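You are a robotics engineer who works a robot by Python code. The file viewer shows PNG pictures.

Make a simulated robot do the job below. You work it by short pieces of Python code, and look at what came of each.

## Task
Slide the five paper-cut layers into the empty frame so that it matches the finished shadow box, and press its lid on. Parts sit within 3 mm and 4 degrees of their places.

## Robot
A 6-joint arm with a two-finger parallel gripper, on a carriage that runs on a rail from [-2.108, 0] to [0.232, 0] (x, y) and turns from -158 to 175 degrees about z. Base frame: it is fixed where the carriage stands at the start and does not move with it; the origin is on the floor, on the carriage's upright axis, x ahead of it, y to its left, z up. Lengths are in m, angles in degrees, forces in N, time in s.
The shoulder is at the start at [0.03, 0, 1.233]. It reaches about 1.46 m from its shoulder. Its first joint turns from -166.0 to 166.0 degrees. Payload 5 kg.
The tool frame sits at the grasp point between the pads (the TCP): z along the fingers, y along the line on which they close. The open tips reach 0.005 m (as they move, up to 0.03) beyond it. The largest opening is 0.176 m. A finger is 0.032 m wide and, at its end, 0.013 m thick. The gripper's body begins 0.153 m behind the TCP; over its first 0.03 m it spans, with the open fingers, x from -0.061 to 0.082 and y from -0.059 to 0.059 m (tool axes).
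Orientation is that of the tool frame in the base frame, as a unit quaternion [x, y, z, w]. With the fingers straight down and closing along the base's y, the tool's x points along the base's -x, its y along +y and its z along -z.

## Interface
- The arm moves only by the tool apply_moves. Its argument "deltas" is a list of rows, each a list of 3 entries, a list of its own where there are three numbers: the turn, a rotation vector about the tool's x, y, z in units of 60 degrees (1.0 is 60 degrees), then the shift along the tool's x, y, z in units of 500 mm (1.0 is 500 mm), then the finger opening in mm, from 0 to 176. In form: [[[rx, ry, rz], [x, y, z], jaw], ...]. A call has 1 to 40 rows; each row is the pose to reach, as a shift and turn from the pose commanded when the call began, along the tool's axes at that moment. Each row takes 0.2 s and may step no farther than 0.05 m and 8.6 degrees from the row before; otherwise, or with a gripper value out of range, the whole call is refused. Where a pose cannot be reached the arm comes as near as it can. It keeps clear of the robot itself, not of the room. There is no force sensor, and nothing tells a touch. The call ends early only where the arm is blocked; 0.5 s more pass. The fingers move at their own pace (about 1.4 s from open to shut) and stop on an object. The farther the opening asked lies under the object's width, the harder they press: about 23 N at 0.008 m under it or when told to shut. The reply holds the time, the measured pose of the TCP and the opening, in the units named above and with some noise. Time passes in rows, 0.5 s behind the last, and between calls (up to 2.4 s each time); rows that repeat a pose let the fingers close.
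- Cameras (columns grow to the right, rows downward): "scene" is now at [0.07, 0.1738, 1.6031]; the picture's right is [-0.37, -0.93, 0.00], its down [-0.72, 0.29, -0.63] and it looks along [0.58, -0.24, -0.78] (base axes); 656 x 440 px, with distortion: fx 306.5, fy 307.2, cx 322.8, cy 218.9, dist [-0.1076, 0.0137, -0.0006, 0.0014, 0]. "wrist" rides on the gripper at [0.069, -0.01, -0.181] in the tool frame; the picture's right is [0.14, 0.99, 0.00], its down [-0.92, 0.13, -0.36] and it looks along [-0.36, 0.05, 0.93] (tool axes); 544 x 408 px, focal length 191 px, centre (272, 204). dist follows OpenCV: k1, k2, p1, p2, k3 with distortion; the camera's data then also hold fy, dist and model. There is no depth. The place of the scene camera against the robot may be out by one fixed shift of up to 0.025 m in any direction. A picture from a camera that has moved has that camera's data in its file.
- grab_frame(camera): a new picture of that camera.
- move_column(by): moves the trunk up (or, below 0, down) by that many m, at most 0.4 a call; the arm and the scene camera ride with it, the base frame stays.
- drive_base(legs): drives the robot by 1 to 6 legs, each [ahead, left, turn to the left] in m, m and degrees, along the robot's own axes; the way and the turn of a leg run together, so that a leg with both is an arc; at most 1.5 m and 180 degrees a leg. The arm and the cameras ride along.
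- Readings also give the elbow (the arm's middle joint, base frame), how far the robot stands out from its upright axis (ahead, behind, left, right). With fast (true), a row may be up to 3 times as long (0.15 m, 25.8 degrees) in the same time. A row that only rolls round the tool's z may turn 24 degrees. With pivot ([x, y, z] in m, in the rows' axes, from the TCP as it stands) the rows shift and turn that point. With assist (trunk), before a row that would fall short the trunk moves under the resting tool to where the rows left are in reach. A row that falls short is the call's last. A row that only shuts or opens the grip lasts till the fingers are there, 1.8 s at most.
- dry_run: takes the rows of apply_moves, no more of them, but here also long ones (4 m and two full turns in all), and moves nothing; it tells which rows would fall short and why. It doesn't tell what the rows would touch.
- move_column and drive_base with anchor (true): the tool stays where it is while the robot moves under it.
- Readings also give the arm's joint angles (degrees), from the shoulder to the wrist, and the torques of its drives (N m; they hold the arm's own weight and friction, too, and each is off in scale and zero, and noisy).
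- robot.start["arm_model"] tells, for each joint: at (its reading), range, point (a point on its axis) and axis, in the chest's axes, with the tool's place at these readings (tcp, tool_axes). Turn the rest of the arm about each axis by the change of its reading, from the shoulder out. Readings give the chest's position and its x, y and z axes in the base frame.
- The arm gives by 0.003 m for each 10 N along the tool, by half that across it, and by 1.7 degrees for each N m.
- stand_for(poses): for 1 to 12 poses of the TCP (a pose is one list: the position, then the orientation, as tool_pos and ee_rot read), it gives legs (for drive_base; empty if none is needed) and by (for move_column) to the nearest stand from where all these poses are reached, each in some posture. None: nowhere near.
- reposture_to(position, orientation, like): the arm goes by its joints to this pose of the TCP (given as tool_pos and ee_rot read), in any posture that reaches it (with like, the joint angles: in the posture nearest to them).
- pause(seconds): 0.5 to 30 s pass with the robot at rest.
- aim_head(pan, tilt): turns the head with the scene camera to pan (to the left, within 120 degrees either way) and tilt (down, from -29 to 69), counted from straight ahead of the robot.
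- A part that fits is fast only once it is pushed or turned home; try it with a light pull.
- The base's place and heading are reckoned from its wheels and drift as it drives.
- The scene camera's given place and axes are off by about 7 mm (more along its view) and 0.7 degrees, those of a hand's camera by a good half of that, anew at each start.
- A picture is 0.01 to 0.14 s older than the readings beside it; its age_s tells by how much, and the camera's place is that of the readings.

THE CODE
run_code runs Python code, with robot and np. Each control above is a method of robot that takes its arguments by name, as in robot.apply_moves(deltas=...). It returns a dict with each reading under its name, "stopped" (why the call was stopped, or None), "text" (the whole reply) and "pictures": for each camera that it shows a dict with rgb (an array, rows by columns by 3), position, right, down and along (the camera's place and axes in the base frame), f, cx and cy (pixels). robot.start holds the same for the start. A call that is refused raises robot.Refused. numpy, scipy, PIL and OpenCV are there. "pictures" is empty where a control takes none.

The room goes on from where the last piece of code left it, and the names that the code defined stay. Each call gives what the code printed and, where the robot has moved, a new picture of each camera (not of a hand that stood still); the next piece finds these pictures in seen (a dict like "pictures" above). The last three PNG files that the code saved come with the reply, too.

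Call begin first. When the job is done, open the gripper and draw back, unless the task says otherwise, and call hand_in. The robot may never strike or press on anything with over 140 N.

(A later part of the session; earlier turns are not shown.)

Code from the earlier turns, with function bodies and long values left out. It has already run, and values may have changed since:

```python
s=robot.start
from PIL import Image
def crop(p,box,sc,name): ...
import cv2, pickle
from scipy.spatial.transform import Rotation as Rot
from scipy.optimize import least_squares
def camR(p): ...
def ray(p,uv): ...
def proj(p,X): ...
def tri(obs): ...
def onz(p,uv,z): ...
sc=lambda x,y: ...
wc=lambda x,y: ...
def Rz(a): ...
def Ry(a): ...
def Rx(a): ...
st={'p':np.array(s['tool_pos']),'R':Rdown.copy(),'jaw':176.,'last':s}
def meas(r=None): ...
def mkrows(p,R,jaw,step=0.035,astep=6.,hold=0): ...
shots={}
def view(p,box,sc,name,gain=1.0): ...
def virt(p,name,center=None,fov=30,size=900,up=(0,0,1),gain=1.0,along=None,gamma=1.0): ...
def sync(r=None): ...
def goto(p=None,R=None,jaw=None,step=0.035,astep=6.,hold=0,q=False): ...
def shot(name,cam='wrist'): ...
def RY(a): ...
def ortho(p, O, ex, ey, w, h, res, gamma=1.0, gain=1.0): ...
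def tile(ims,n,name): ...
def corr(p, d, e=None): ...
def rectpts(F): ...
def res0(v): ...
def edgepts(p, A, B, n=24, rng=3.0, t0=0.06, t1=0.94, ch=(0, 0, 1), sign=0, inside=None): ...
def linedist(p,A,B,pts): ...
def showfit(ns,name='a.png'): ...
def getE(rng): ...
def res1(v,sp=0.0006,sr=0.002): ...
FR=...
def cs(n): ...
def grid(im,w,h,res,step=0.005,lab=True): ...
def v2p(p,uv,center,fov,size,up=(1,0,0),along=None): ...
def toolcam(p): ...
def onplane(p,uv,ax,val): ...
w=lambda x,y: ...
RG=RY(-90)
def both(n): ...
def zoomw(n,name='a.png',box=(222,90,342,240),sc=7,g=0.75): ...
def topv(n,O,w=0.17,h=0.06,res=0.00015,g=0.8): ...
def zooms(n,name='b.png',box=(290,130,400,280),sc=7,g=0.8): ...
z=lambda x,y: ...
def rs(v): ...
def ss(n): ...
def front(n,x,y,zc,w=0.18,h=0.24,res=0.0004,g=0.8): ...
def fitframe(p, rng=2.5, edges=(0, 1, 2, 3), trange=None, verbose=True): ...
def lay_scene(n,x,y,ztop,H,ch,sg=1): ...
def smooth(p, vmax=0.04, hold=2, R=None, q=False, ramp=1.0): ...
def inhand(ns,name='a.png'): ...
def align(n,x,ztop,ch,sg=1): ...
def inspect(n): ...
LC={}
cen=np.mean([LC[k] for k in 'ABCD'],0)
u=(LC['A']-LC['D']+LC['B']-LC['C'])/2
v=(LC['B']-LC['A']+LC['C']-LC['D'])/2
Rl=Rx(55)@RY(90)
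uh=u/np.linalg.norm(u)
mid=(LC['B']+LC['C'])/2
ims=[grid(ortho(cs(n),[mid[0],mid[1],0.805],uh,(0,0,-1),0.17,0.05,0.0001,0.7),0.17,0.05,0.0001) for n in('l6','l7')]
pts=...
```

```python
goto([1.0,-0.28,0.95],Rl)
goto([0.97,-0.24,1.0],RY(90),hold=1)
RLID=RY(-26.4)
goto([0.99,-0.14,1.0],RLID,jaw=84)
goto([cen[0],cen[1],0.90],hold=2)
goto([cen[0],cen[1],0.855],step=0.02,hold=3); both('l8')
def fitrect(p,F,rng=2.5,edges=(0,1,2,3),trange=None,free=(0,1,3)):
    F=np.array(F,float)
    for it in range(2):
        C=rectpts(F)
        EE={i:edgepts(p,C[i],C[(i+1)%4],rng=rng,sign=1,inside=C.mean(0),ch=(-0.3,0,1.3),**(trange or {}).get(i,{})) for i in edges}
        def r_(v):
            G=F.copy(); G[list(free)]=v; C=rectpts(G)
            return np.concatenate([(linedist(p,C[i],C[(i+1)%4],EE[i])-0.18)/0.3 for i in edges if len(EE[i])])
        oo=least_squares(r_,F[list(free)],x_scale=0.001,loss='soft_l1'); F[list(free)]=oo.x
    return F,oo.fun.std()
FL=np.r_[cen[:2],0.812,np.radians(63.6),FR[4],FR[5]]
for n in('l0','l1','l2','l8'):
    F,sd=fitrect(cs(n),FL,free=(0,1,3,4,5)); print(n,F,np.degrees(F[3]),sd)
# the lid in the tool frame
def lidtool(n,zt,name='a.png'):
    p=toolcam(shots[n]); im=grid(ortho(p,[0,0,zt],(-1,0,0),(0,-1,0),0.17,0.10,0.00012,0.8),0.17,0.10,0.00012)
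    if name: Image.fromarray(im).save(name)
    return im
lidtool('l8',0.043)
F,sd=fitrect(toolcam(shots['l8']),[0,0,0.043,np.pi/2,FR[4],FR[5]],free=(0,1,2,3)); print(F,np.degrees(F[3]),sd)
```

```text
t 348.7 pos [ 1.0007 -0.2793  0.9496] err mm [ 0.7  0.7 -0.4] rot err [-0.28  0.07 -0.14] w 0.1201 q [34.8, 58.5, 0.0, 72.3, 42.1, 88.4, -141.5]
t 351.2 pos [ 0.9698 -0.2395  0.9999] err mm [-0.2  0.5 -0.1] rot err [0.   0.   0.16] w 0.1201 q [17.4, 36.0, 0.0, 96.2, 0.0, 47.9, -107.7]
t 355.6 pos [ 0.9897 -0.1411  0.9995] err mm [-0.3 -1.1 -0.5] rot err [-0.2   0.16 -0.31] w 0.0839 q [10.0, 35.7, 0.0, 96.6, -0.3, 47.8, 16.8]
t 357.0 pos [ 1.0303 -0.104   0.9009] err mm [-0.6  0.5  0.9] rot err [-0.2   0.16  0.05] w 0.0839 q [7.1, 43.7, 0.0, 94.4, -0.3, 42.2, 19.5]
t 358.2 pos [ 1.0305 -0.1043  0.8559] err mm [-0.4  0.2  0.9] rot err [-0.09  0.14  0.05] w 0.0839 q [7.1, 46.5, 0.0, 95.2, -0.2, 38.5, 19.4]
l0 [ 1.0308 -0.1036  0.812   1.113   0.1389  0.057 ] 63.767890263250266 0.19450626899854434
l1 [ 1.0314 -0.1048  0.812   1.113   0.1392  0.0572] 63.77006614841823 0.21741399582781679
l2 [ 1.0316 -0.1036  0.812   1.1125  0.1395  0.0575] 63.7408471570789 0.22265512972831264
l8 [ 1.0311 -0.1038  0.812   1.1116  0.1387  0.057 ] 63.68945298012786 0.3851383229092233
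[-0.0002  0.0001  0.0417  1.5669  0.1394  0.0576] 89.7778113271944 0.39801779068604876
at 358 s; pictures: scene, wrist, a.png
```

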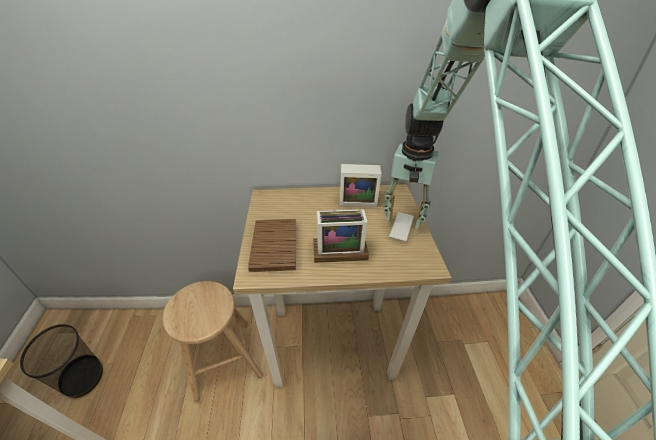

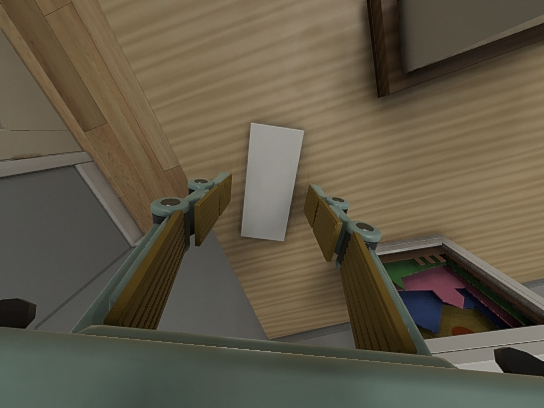

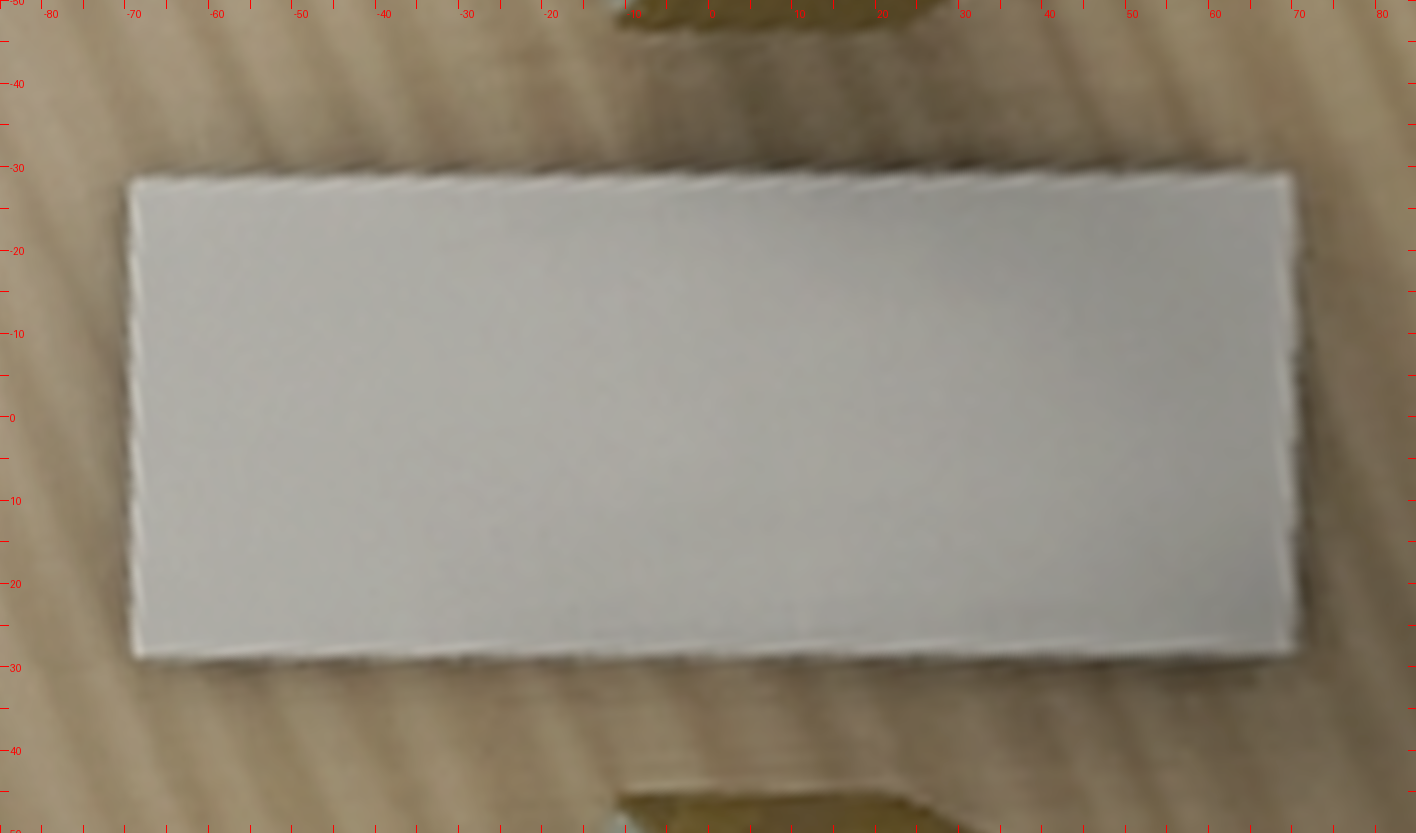

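```python
goto(R=RY(-26.25),jaw=72,hold=1)
smooth([cen[0],cen[1],0.8292],vmax=0.02,hold=3); both('l9')
goto(jaw=60,hold=1); goto(jaw=46,hold=4); both('l10'); print(st['last']['joint torques'])
smooth([cen[0],cen[1],0.85],vmax=0.02); both('l11')
for n in('l9','l10','l11'):
    F,sd=fitrect(toolcam(shots[n]),[0,0,0.017,np.pi/2,FR[4],FR[5]],free=(0,1,2,3),trange={0:dict(t0=0.03,t1=0.97),2:dict(t0=0.03,t1=0.97)}); print(n,F*1000,np.degrees(F[3]),sd)
tile([lidtool(n,0.017,None) for n in('l10','l11')],1,'a.png')
```

```text
t 358.8 pos [ 1.0305 -0.1043  0.856 ] err mm [-0.4  0.2  1. ] rot err [-0.09  0.14 -0.1 ] w 0.0719 q [7.1, 46.5, 0.0, 95.2, -0.2, 38.5, 19.4]
t 361.8 pos [ 1.0291 -0.1047  0.8299] err mm [-1.8 -0.2  0.7] rot err [-0.09  0.14 -0.1 ] w 0.0719 tau [3.9, -66.94, -5.51, -16.13, 0.0, 0.25, -0.57]
t 362.6 pos [ 1.0292 -0.1047  0.8302] err mm [-1.7 -0.2  1. ] rot err [-0.09  0.14  0.23] w 0.0601 q [7.2, 48.2, 0.0, 95.5, -0.1, 36.5, 18.9]
t 364.2 pos [ 1.0292 -0.1048  0.8302] err mm [-1.7 -0.3  1. ] rot err [0.   0.   0.23] w 0.0581 q [7.2, 48.1, 0.0, 95.6, 0.0, 36.3, 18.7]
[4.31, -63.88, -5.96, -15.46, -0.06, 0.45, -0.36]
t 366.9 pos [ 1.0313 -0.1055  0.8495] err mm [ 0.4 -1.  -0.5] rot err [-0.09  0.14  0.23] w 0.0581 tau [3.02, -66.79, -4.69, -16.19, -0.14, 0.31, -0.38]
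l9 [  -0.4243    0.2892   16.5986 1567.7073  139.4038   57.6254] 89.82301028622922 0.42731850167877955
l10 [  -0.2717    0.0105   16.9851 1573.907   139.4038   57.6254] 90.17822591189633 0.41418543984769024
l11 [  -0.2089   -0.0082   16.9253 1572.9448  139.4038   57.6254] 90.12309868355918 0.3994690258970762
at 367 s; pictures: scene, wrist, a.png
```

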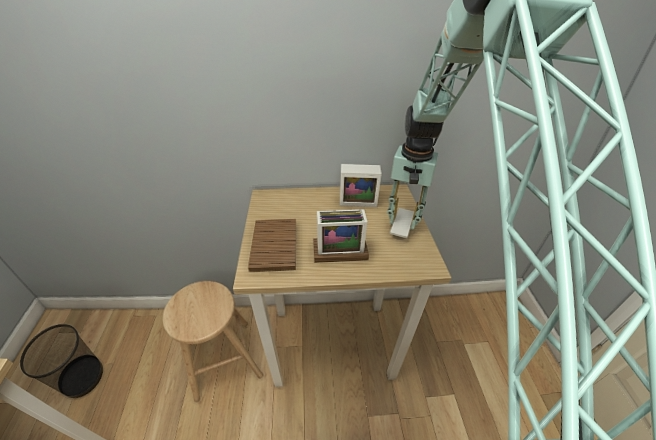

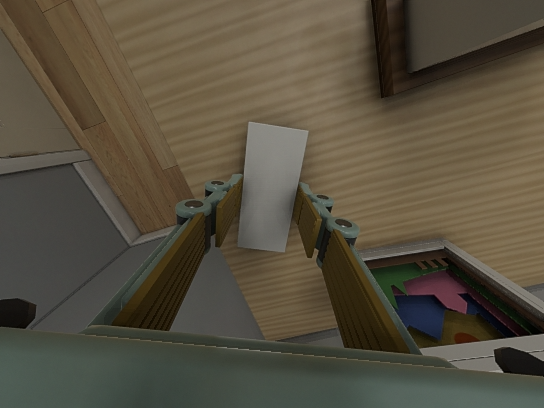

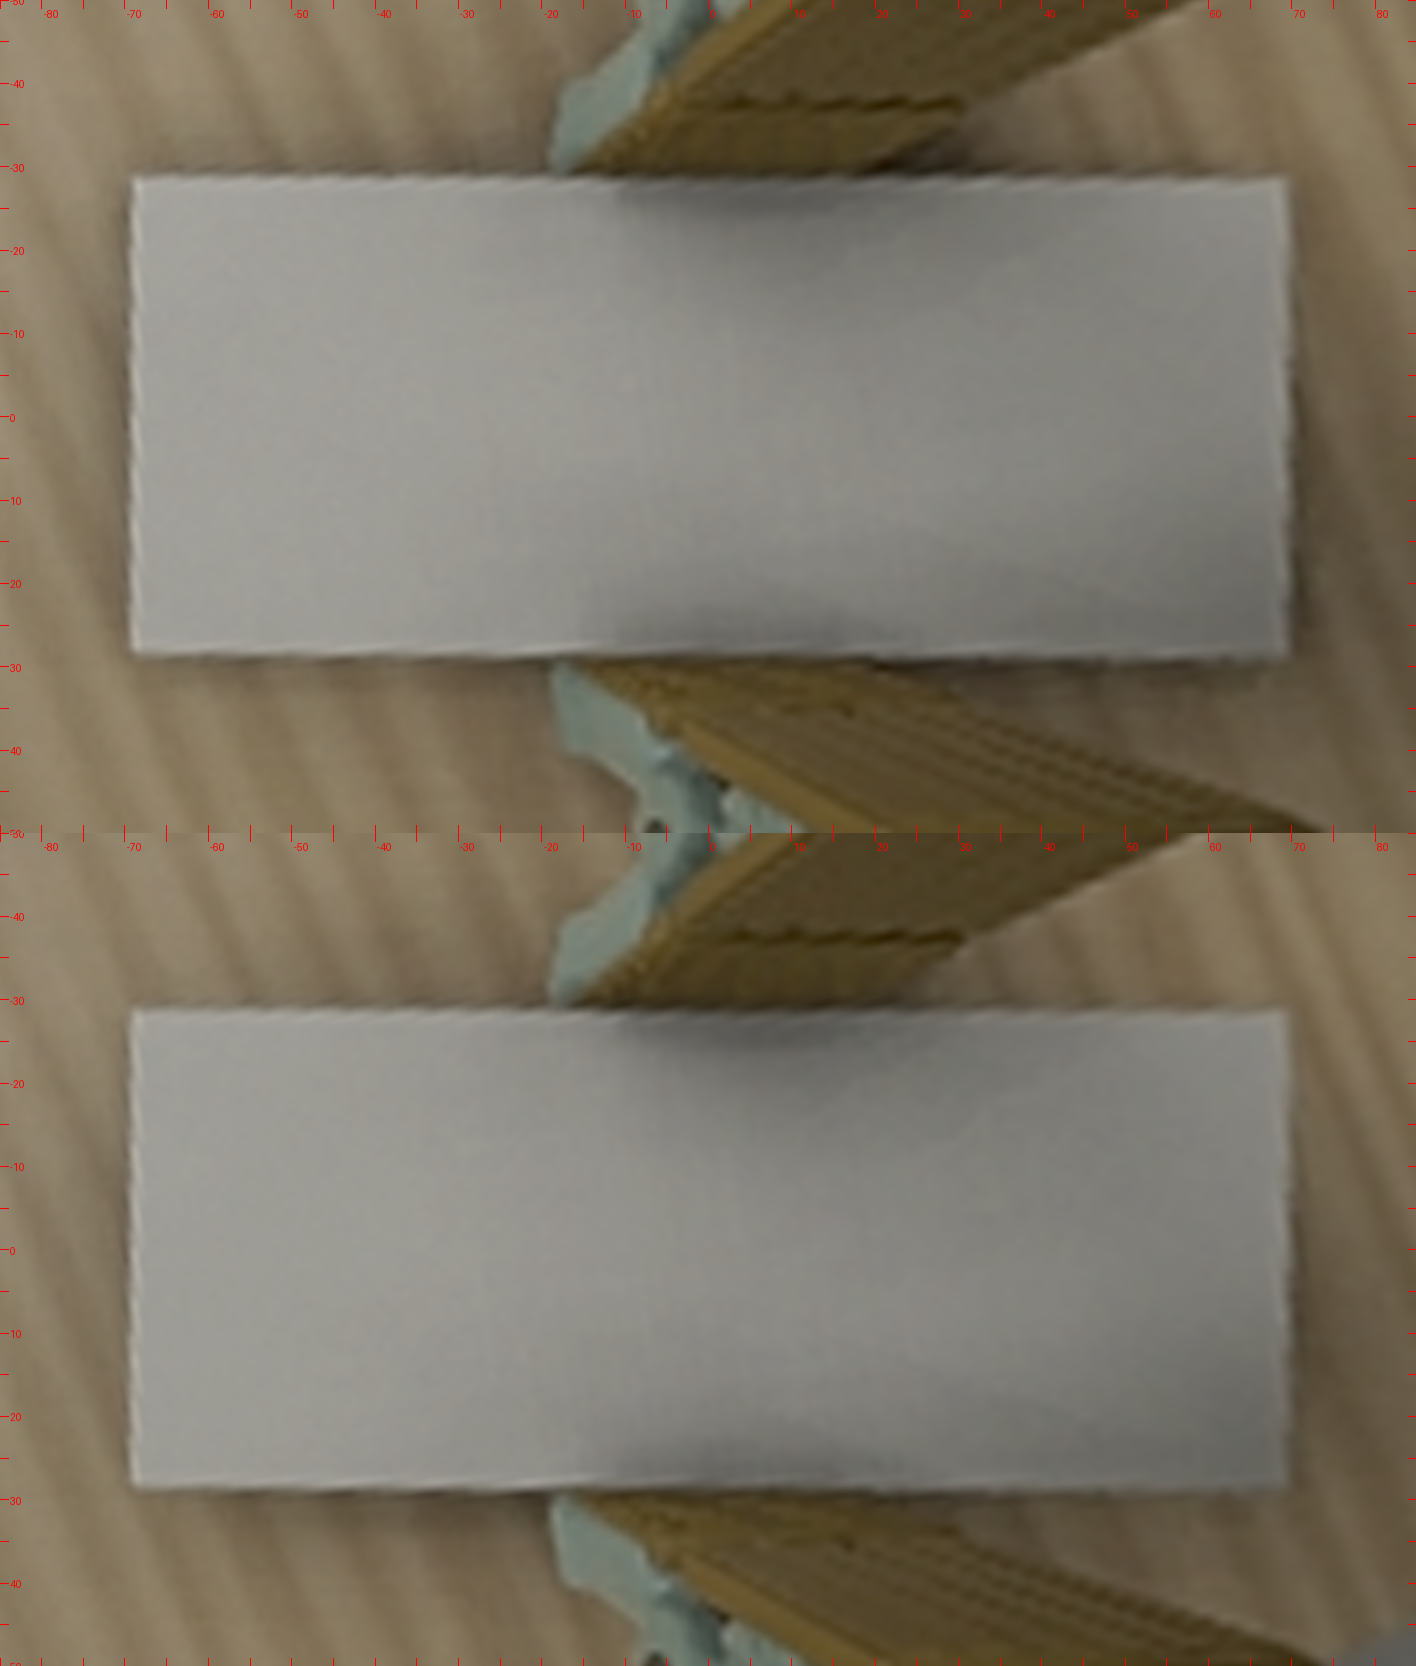

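```python
smooth([cen[0],cen[1],1.0],vmax=0.035); both('l12')
smooth([0.96,0.0,1.0],vmax=0.035,R=RG); both('l13')
smooth([FR[0]+0.012,FR[1]-0.012,1.0],vmax=0.035)
smooth([FR[0]+0.012,FR[1]-0.012,0.980],vmax=0.02,hold=3); both('l14')
for n in('l12','l13','l14'):
    F,sd=fitrect(toolcam(shots[n]),[0,0,0.017,np.pi/2,FR[4],FR[5]],free=(0,1,2,3),rng=1.5); print(n,F*1000,np.degrees(F[3]),sd)
lidtool('l14',0.036)
```

```text
t 372.8 pos [ 1.0301 -0.105   1.0002] err mm [-0.8 -0.5  0.2] rot err [-0.09  0.14  0.23] w 0.0581 tau [4.35, -62.99, -5.78, -19.53, 0.07, 0.19, -0.44]
t 378.7 pos [ 0.9604 -0.0007  1.0002] err mm [ 0.4 -0.7  0.2] rot err [ 0.16  0.   -0.  ] w 0.0581 tau [5.22, -56.02, -6.06, -19.22, 0.01, 0.37, -0.61]
t 383.4 pos [0.945  0.1079 1.0001] err mm [ 0.2 -0.4  0.1] rot err [ 0.16  0.   -0.  ] w 0.0581 tau [4.36, -55.54, -5.68, -17.52, 0.04, 0.25, -0.61]
t 386.3 pos [0.9451 0.1064 0.9794] err mm [ 0.3 -1.9 -0.6] rot err [ 0.16  0.   -0.  ] w 0.0581 tau [3.96, -56.05, -3.81, -17.82, -0.06, 0.37, -0.52]
l12 [  -0.2222   -0.0033   17.1629 1572.98    139.4038   57.6254] 90.12511766586547 0.5630925864595822
l13 [  -0.234    -0.2365   16.9029 1573.8486  139.4038   57.6254] 90.17488073312562 0.95576724074548
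l14 [  -0.2777   -0.159    17.0517 1573.0204  139.4038   57.6254] 90.127428044666 0.4465815829955455
at 386 s; pictures: scene, wrist, a.png
```

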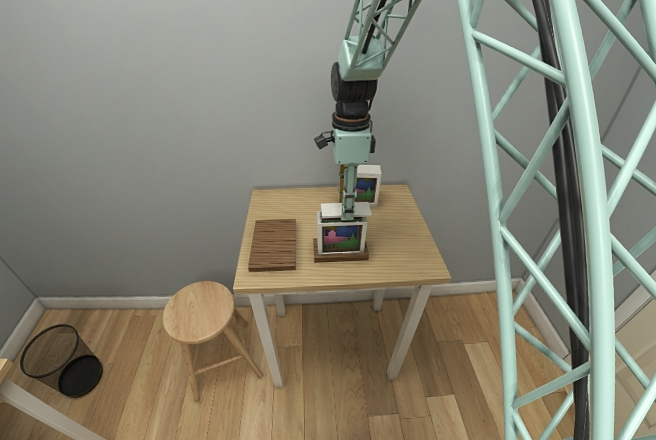

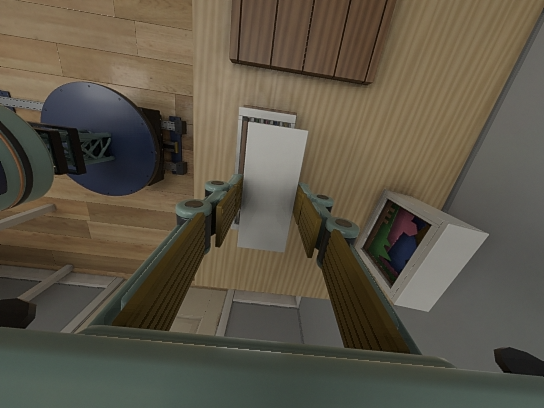

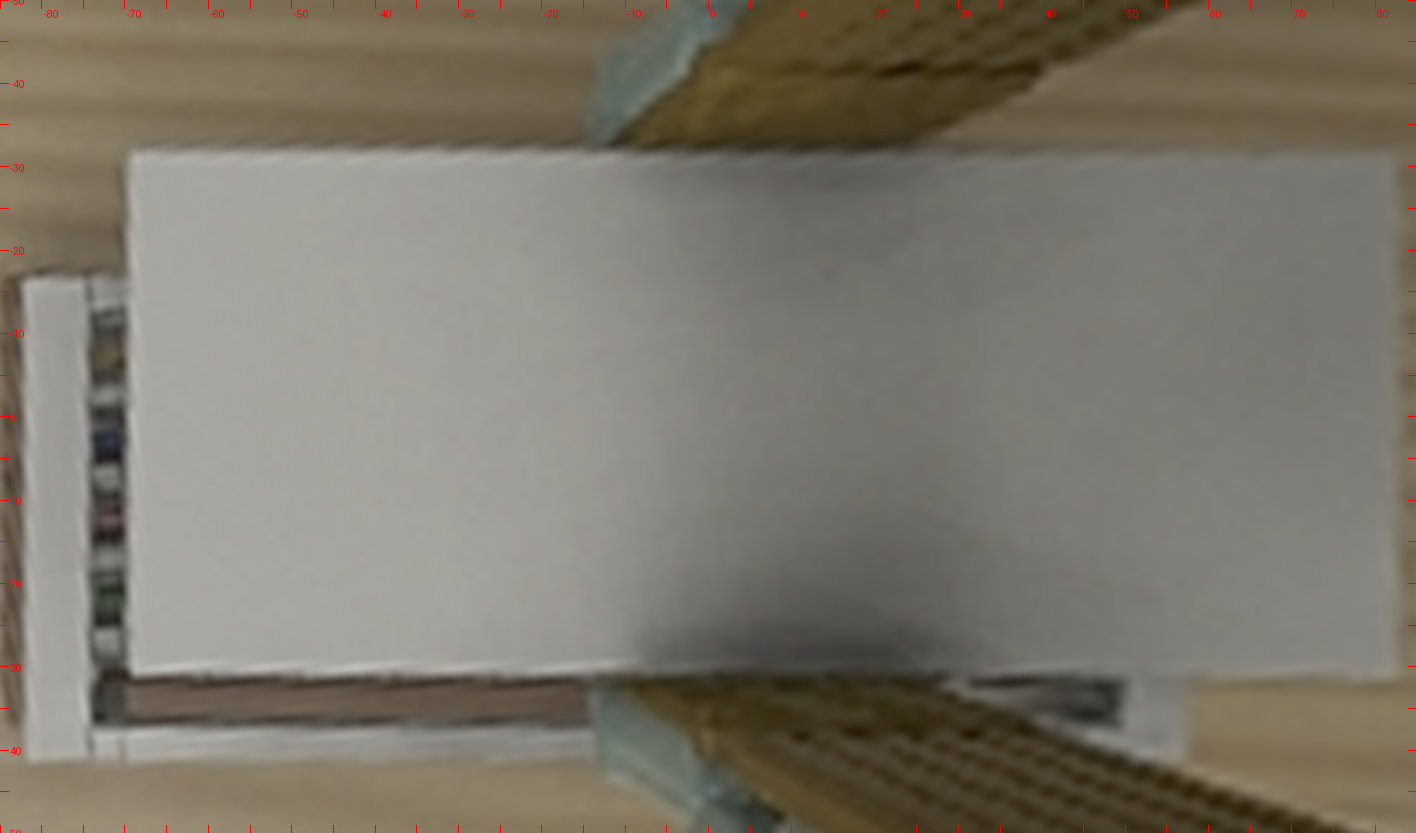

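```python
def fitrect(p,F,rng=2.5,edges=(0,1,2,3),trange=None,free=(0,1,3),bias=None):
    F=np.array(F,float)
    for it in range(2):
        C=rectpts(F)
        EE={i:edgepts(p,C[i],C[(i+1)%4],rng=rng,sign=1,inside=C.mean(0),ch=(-0.3,0,1.3),**(trange or {}).get(i,{})) for i in edges}
        sg=-np.sign(linedist(p,C[0],C[1],proj(p,C.mean(0)))[0])
        def r_(v):
            G=F.copy(); G[list(free)]=v; C=rectpts(G)
            return np.concatenate([(sg*linedist(p,C[i],C[(i+1)%4],EE[i])-(bias or 0))/0.3 for i in edges if len(EE[i])])
        oo=least_squares(r_,F[list(free)],x_scale=0.001,loss='soft_l1'); F[list(free)]=oo.x
    return F,oo.fun.std()
C=rectpts(FR); print('sign in world',linedist(cs('f5'),C[0],C[1],proj(cs('f5'),C.mean(0))))
TRL={0:dict(t0=0.54,t1=0.98),2:dict(t0=0.01,t1=0.06,n=5),3:dict(t0=0.87,t1=0.97,n=4)}
for b in(-0.18,0,0.18):
    Ff,sd=fitrect(toolcam(shots['l14']),[0.0123,-0.0121,0.036,np.pi/2,FR[4],FR[5]],rng=1.5,trange=TRL,free=(0,1,2,3),bias=b); 
    Fl,sd2=fitrect(toolcam(shots['l12']),[0,0,0.017,np.pi/2,FR[4],FR[5]],rng=1.5,free=(0,1,2,3),bias=b)
    print(b,Ff[:3]*1000,np.degrees(Ff[3]),sd,'| lid',Fl[:3]*1000,np.degrees(Fl[3]),sd2)
```

```text
sign in world [-23.3266]
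-0.18 [ 12.4626 -12.2983  34.7213] 89.97686258206387 0.5305351711499596 | lid [-0.2222 -0.0033 17.1629] 90.12511766586547 0.5630925864595822
0 [ 12.3629 -12.2073  35.548 ] 89.89777616236464 0.4692508190873016 | lid [-0.3867  0.0205 17.8225] 90.12111017502988 0.651115364824368
0.18 [ 12.2546 -12.1393  36.368 ] 89.84360455623839 0.4443362758427173 | lid [-0.549   0.0306 18.5302] 90.12510731920553 0.7762351181094944
at 386 s; pictures: none, as the robot has not moved
```

```python
smooth(st['p']+[-0.0122,0.0127,0],vmax=0.02,R=RY(-89.8),hold=3); both('l15')
def relshift(n0,n1,z,O,w,h):
    # shift of the table-level scene in tool axes between two shots at the same height
    a,b=[ortho(toolcam(shots[n]),[O[0],O[1],z],(1,0,0),(0,1,0),w,h,0.0004).astype(np.float32)@np.array([0.3,0.3,0.4],np.float32) for n in(n0,n1)]
    M=np.array([[1,0,-0.0127/0.0004],[0,1,0.0122/0.0004]],np.float32)
    m=np.zeros(a.shape,np.uint8); m[35:-35,35:-35]=255
    cc,M=cv2.findTransformECC(a,b,M,cv2.MOTION_TRANSLATION,(3,200,1e-6),m,5)
    return cc,M[:,2]*0.4
print('rack',relshift('l14','l15',0.980-0.818,(0.165,0.03),0.12,0.26))
def lidscene(n,ztop):
    p=ss(n); C=rectpts(np.r_[FR[:2],ztop,FR[3:]])
    im=grid(ortho(p,[FR[0]-FR[5]/2,FR[1],0.95],(0,-1,0),(0,0,-1),0.17,0.12,0.00012,0.9),0.17,0.12,0.00012); return im
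Image.fromarray(lidscene('l15',0.963)).save('a.png')
```

```text
t 389.0 pos [0.9326 0.1202 0.98  ] err mm [-0.  -0.8  0. ] rot err [ 0.16  0.   -0.2 ] w 0.0581 tau [4.6, -57.17, -5.17, -17.69, 0.1, 0.34, -0.59]
rack (0.9240102194525073, array([-12.8553,  11.8713], dtype=float32))
at 389 s; pictures: scene, wrist, a.png
```

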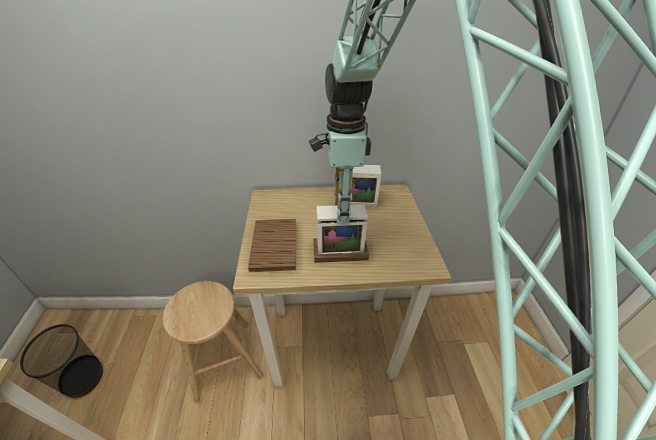

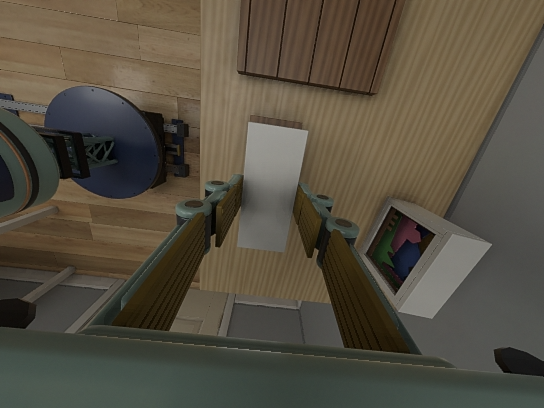

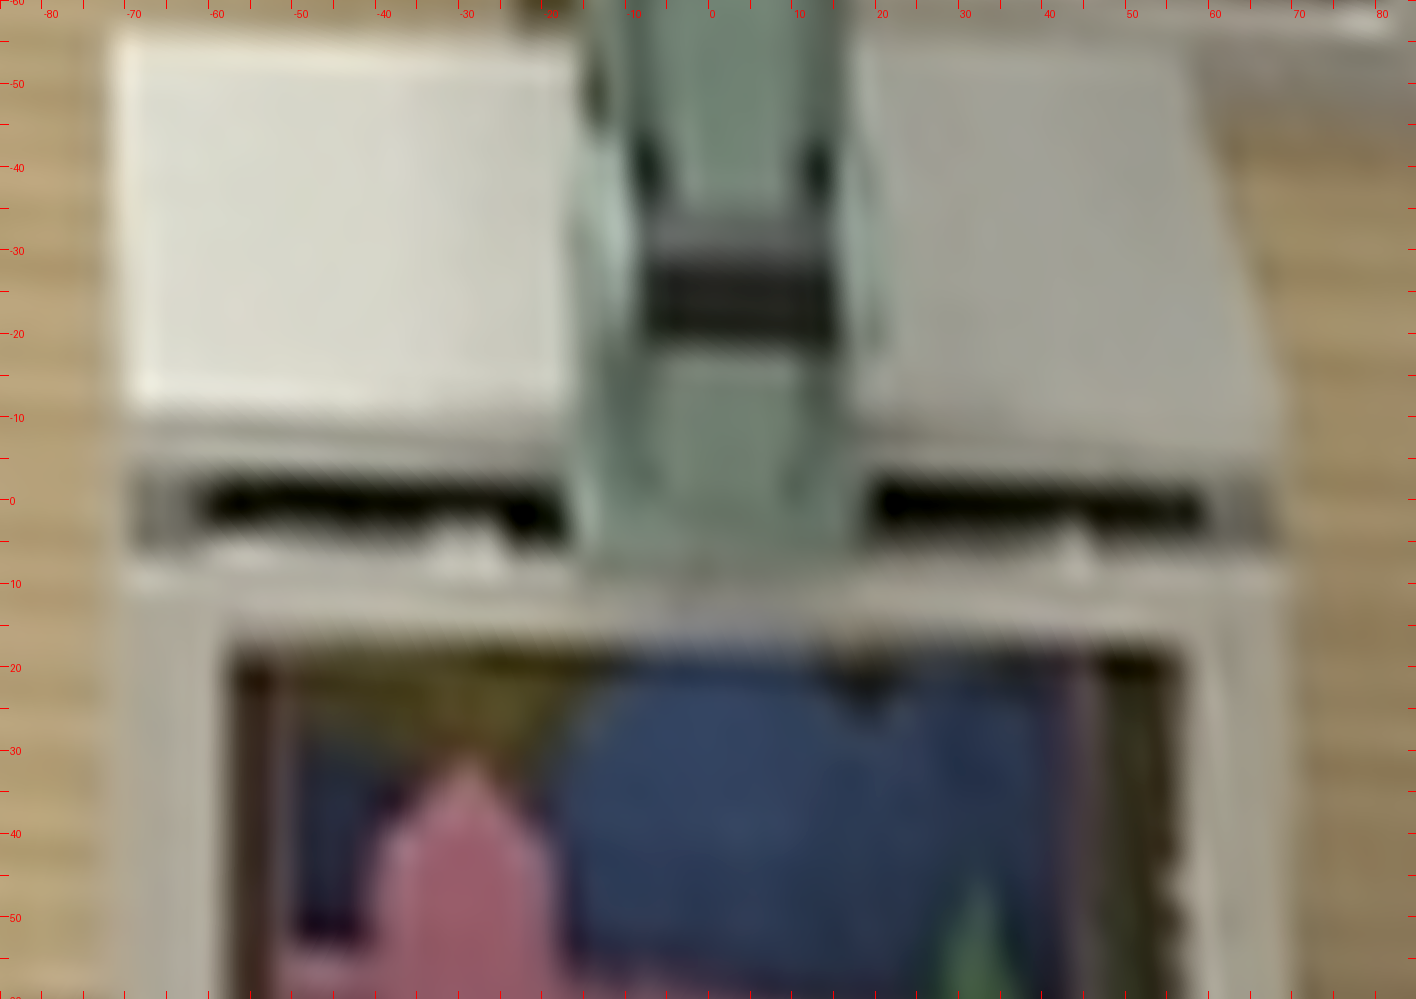

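```python
def tau(n=4):
    T=[]
    for i in range(n):
        r=robot.pause(seconds=0.5); T.append(r['joint torques'])
    st['last']=r
    return np.mean(T,0)
def lidstate(n):
    F,sd=fitrect(toolcam(shots[n]),[0,0,0.017,np.pi/2,FR[4],FR[5]],rng=2,free=(0,1,2,3),bias=-0.18); return np.r_[F[:3]*1000,np.degrees(F[3]),sd].round(2)
T0=None
for k,zc in enumerate((0.976,0.973,0.971,0.969,0.967)):
    smooth([st['p'][0],st['p'][1],zc],vmax=0.008,q=True); T=tau(); n='m%d'%k; both(n)
    if T0 is None: T0=T
    print(zc,'err',((meas()[0]-st['p'])*1000).round(1),'camz',round((cs(n)['position'][2]-0.1772-zc)*1000,1),'dtau',(T-T0).round(2),lidstate(n))
    if (T-T0)[1]>5: break
Image.fromarray(lidscene(n,0.952)).save('a.png')
```

```text
0.976 err [ 0.8 -0.4  0. ] camz -0.3 dtau [0. 0. 0. 0. 0. 0. 0.] [-0.31 -0.19 17.12 90.16  0.55]
0.973 err [ 0.5 -0.6 -1.3] camz -0.0 dtau [-0.19  0.51 -0.92  1.29  0.01  0.05 -0.01] [-0.31 -0.19 17.11 90.16  0.55]
0.971 err [ 0.6 -0.6  0.3] camz 1.5 dtau [ 0.03  4.87 -1.4   2.49 -0.03  0.01  0.01] [-0.3  -0.2  17.11 90.17  0.6 ]
0.969 err [-0.4 -2.4  3.3] camz 3.7 dtau [ 0.41  5.65 -1.17  3.39  0.03 -0.06  0.09] [-0.3  -0.2  17.12 90.16  0.59]
at 405 s; pictures: scene, wrist, a.png
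```

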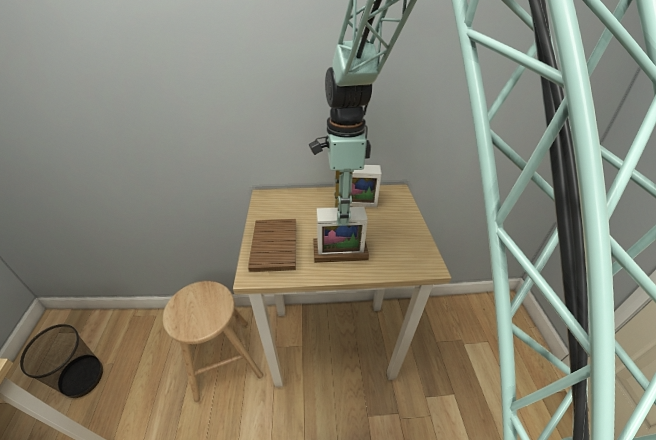

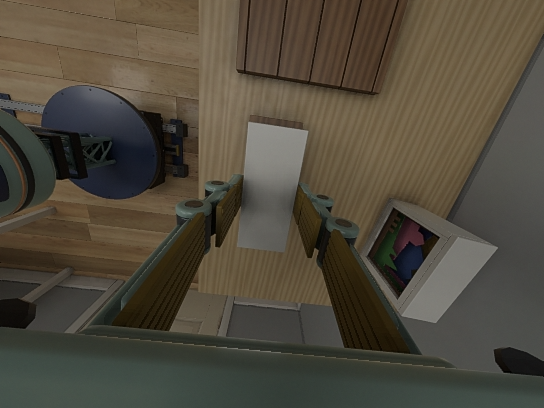

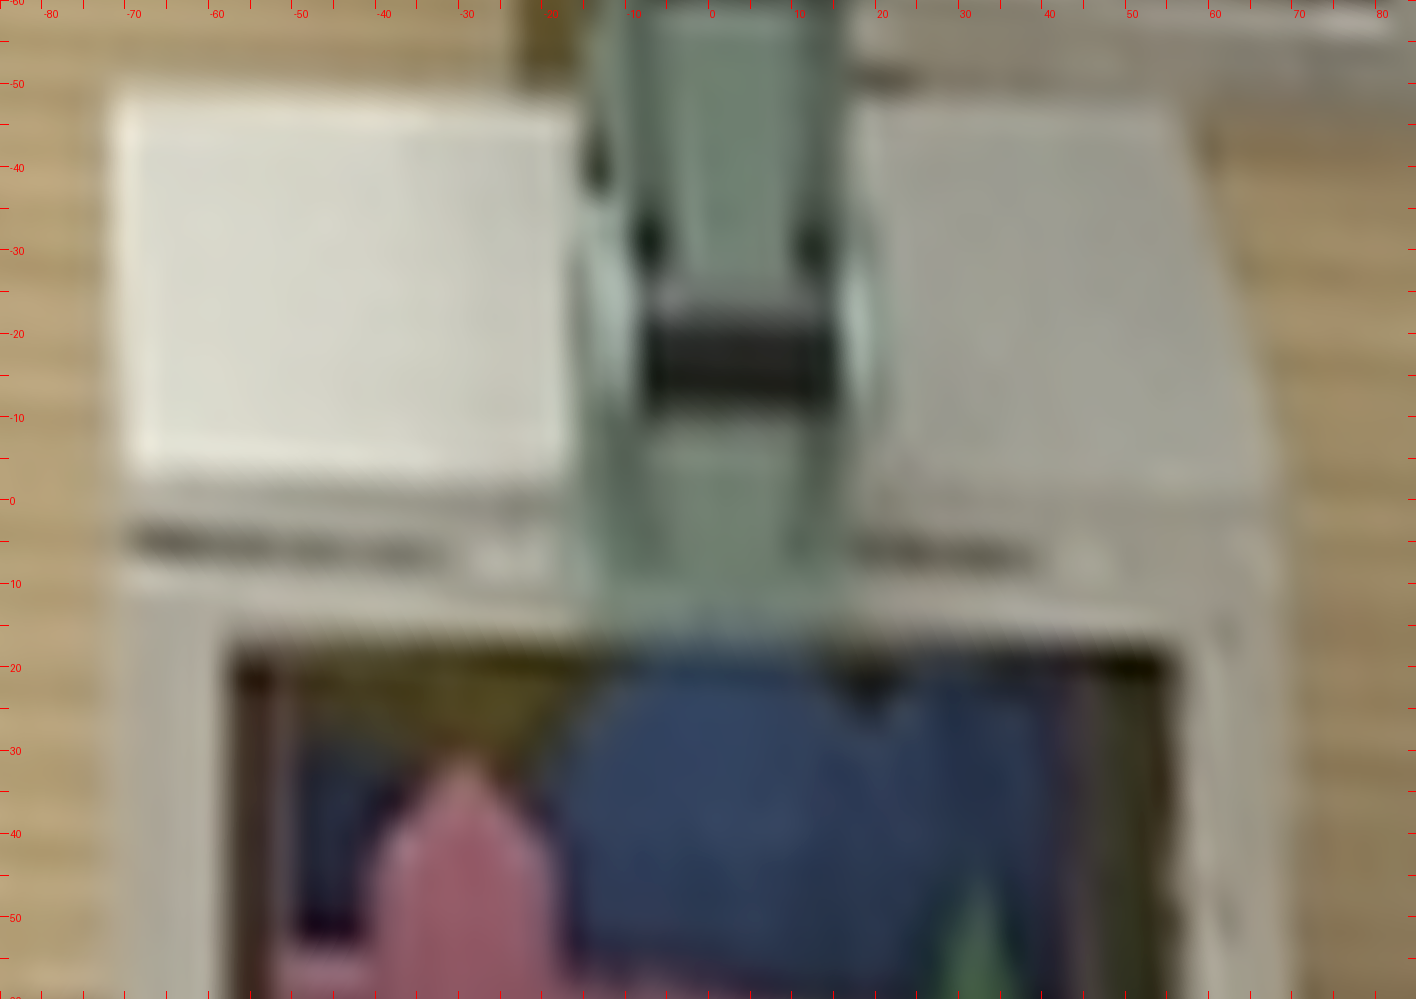

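```python
Ta=tau(24)
smooth([st['p'][0],st['p'][1],0.9745],vmax=0.008); Tb=tau(24); both('m5')
print((Ta-Tb).round(3), st['last']['joint angles'], lidstate('m5'))
AM=s['arm_model']
def jac(r):
    q=np.radians(np.array(r['joint angles'])-np.array(AM['at'])); Rr=np.eye(3); t=np.zeros(3); ax=[];pt=[]
    for i in range(7):
        a=np.array(AM['axis'][i]); p0=np.array(AM['point'][i])
        ax.append(Rr@a); pt.append(Rr@p0+t)
        if np.linalg.norm(a)>0.5:
            Ri=Rot.from_rotvec(a*q[i]).as_matrix(); t=t+Rr@(p0-Ri@p0); Rr=Rr@Ri
    tcp=Rr@np.array(AM['tcp'])+t+[0,0,-0.027]
    return np.array([np.r_[np.cross(a,tcp-p),a] for a,p in zip(ax,pt)])
def wrench(dT,r=None):
    J=jac(r or st['last']); i=[0,1,3,4,5,6]; return -np.linalg.solve(J[i],dT[i])
print('force N, moment Nm on the lid',wrench(Ta-Tb).round(2))
```

```text
t 419.3 pos [0.9321 0.1206 0.9745] err mm [-0.5 -0.4  0. ] rot err [ 0.08 -0.08 -0.2 ] w 0.0581 tau [3.82, -55.02, -5.42, -17.02, -0.07, 0.3, -0.45]
[-0.329  5.53  -0.24   2.158  0.064 -0.105  0.014] [-9.5, 33.1, 0.0, 106.2, 0.1, 40.6, 99.3] [-0.3  -0.2  17.1  90.12  0.57]
force N, moment Nm on the lid [-0.77 -0.6   7.46  0.11 -0.18  0.01]
at 432 s; pictures: scene, wrist
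```

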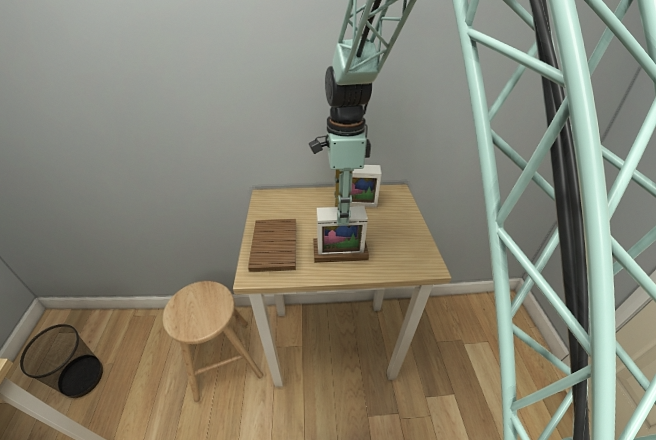

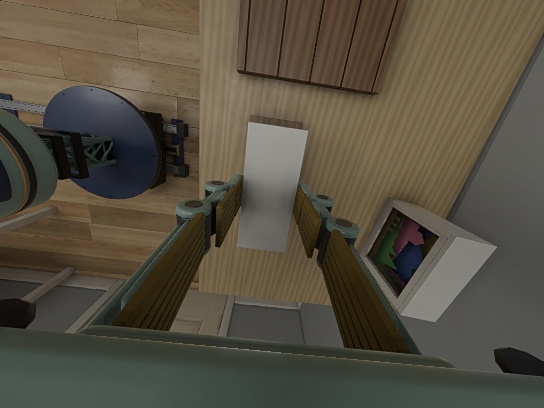

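```python
for k,zc in enumerate((0.969,0.967,0.965,0.963)):
    smooth([st['p'][0],st['p'][1],zc],vmax=0.008,q=True); T=tau(6); n='m%d'%(k+6); both(n)
    Fz=wrench(T-Tb)
    print(zc,'tcp',meas()[0],'camz',round((cs(n)['position'][2]-0.1772),4),'wrench',Fz.round(2),lidstate(n))
    if Fz[2]>20: break
Image.fromarray(lidscene(n,0.952)).save('a.png')
```

```text
0.969 tcp [0.9326 0.1217 0.9721] camz 0.9717 wrench [-0.46 -0.14  7.32  0.07  0.03  0.02] [-0.3  -0.22 17.07 90.11  0.58]
0.967 tcp [0.9326 0.1216 0.9718] camz 0.9715 wrench [-0.46  0.17 11.81 -0.13  0.24  0.  ] [-0.29 -0.22 17.12 90.09  0.56]
0.965 tcp [0.9326 0.1203 0.9709] camz 0.9718 wrench [-0.25  0.   15.85  0.04  0.45  0.14] [-0.31 -0.21 17.14 90.1   0.59]
0.963 tcp [0.9326 0.1203 0.9708] camz 0.9718 wrench [-0.4  -0.12 19.15  0.1   0.57  0.03] [-0.31 -0.22 17.11 90.09  0.61]
at 452 s; pictures: scene, wrist, a.png
```

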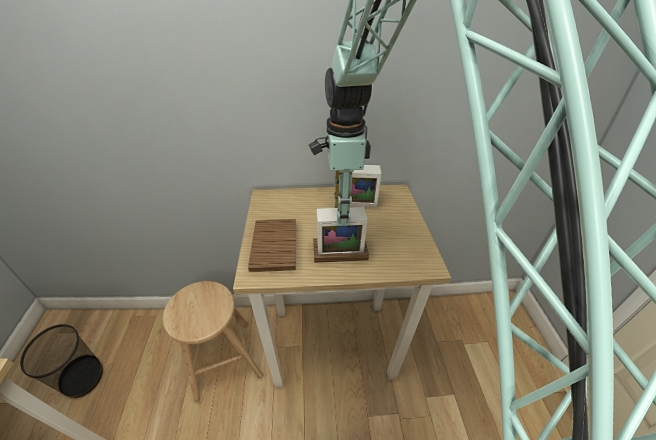

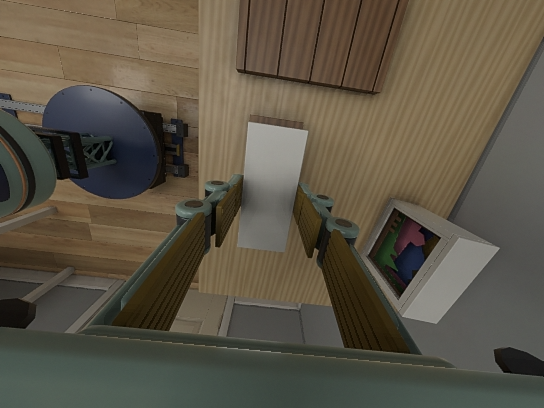

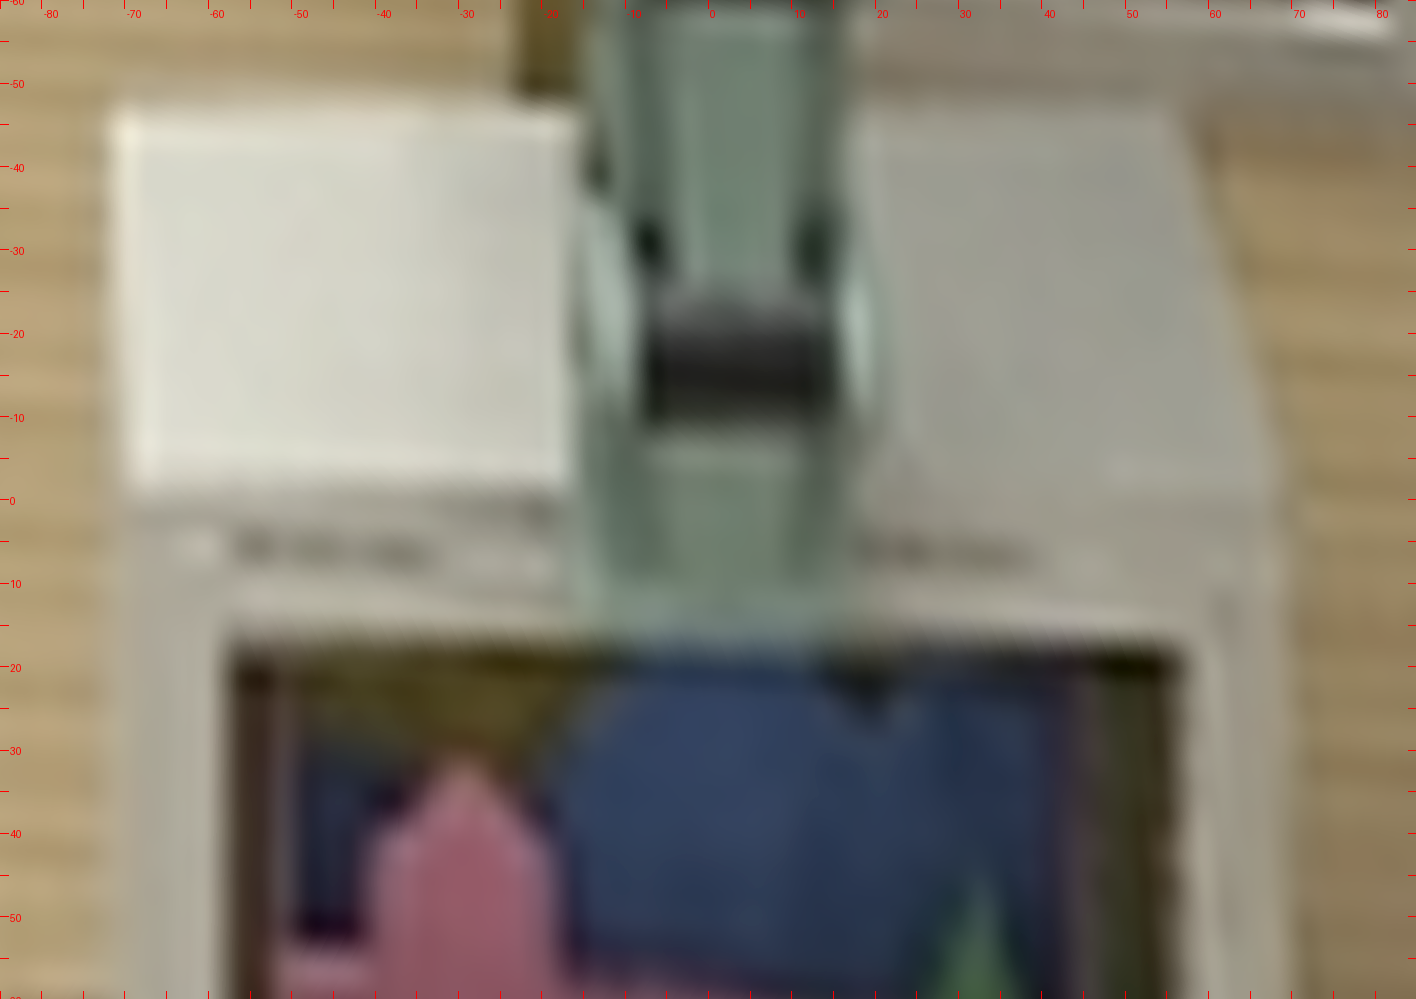

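```python
for k,zc in enumerate((0.967,0.971,0.973,0.9745)):
    smooth([st['p'][0],st['p'][1],zc],vmax=0.008,q=True); T=tau(8); n='m%d'%(k+10); both(n)
    Fz=wrench(T-Tb)
    print(zc,'tcp',meas()[0],'camz',round((cs(n)['position'][2]-0.1772),4),'wrench',Fz.round(2),lidstate(n))
    if Fz[2]<-3: break
def seam(n): return grid(ortho(ss(n),[FR[0]-FR[5]/2,FR[1],0.945],(0,-1,0),(0,0,-1),0.17,0.04,0.00015,1.0),0.17,0.04,0.00015)
tile([seam(m) for m in('m5','m3','m9','m11',n)],1,'a.png')
```

```text
0.967 tcp [0.9326 0.1202 0.9709] camz 0.9719 wrench [ 0.97  0.25 10.67 -0.17  0.7  -0.05] [-0.31 -0.22 17.15 90.09  0.59]
0.971 tcp [0.9332 0.1211 0.9737] camz 0.9725 wrench [ 0.4   0.61  3.63 -0.25  0.24  0.02] [-0.31 -0.22 17.14 90.09  0.59]
0.973 tcp [0.9312 0.1211 0.9727] camz 0.9728 wrench [ 0.39  0.86  2.09 -0.19  0.2   0.06] [-0.31 -0.21 17.15 90.06  0.6 ]
0.9745 tcp [0.933  0.1206 0.9736] camz 0.9731 wrench [-0.68  0.65  0.09 -0.19 -0.21 -0.04] [-0.31 -0.21 17.14 90.08  0.6 ]
at 475 s; pictures: scene, wrist, a.png
```

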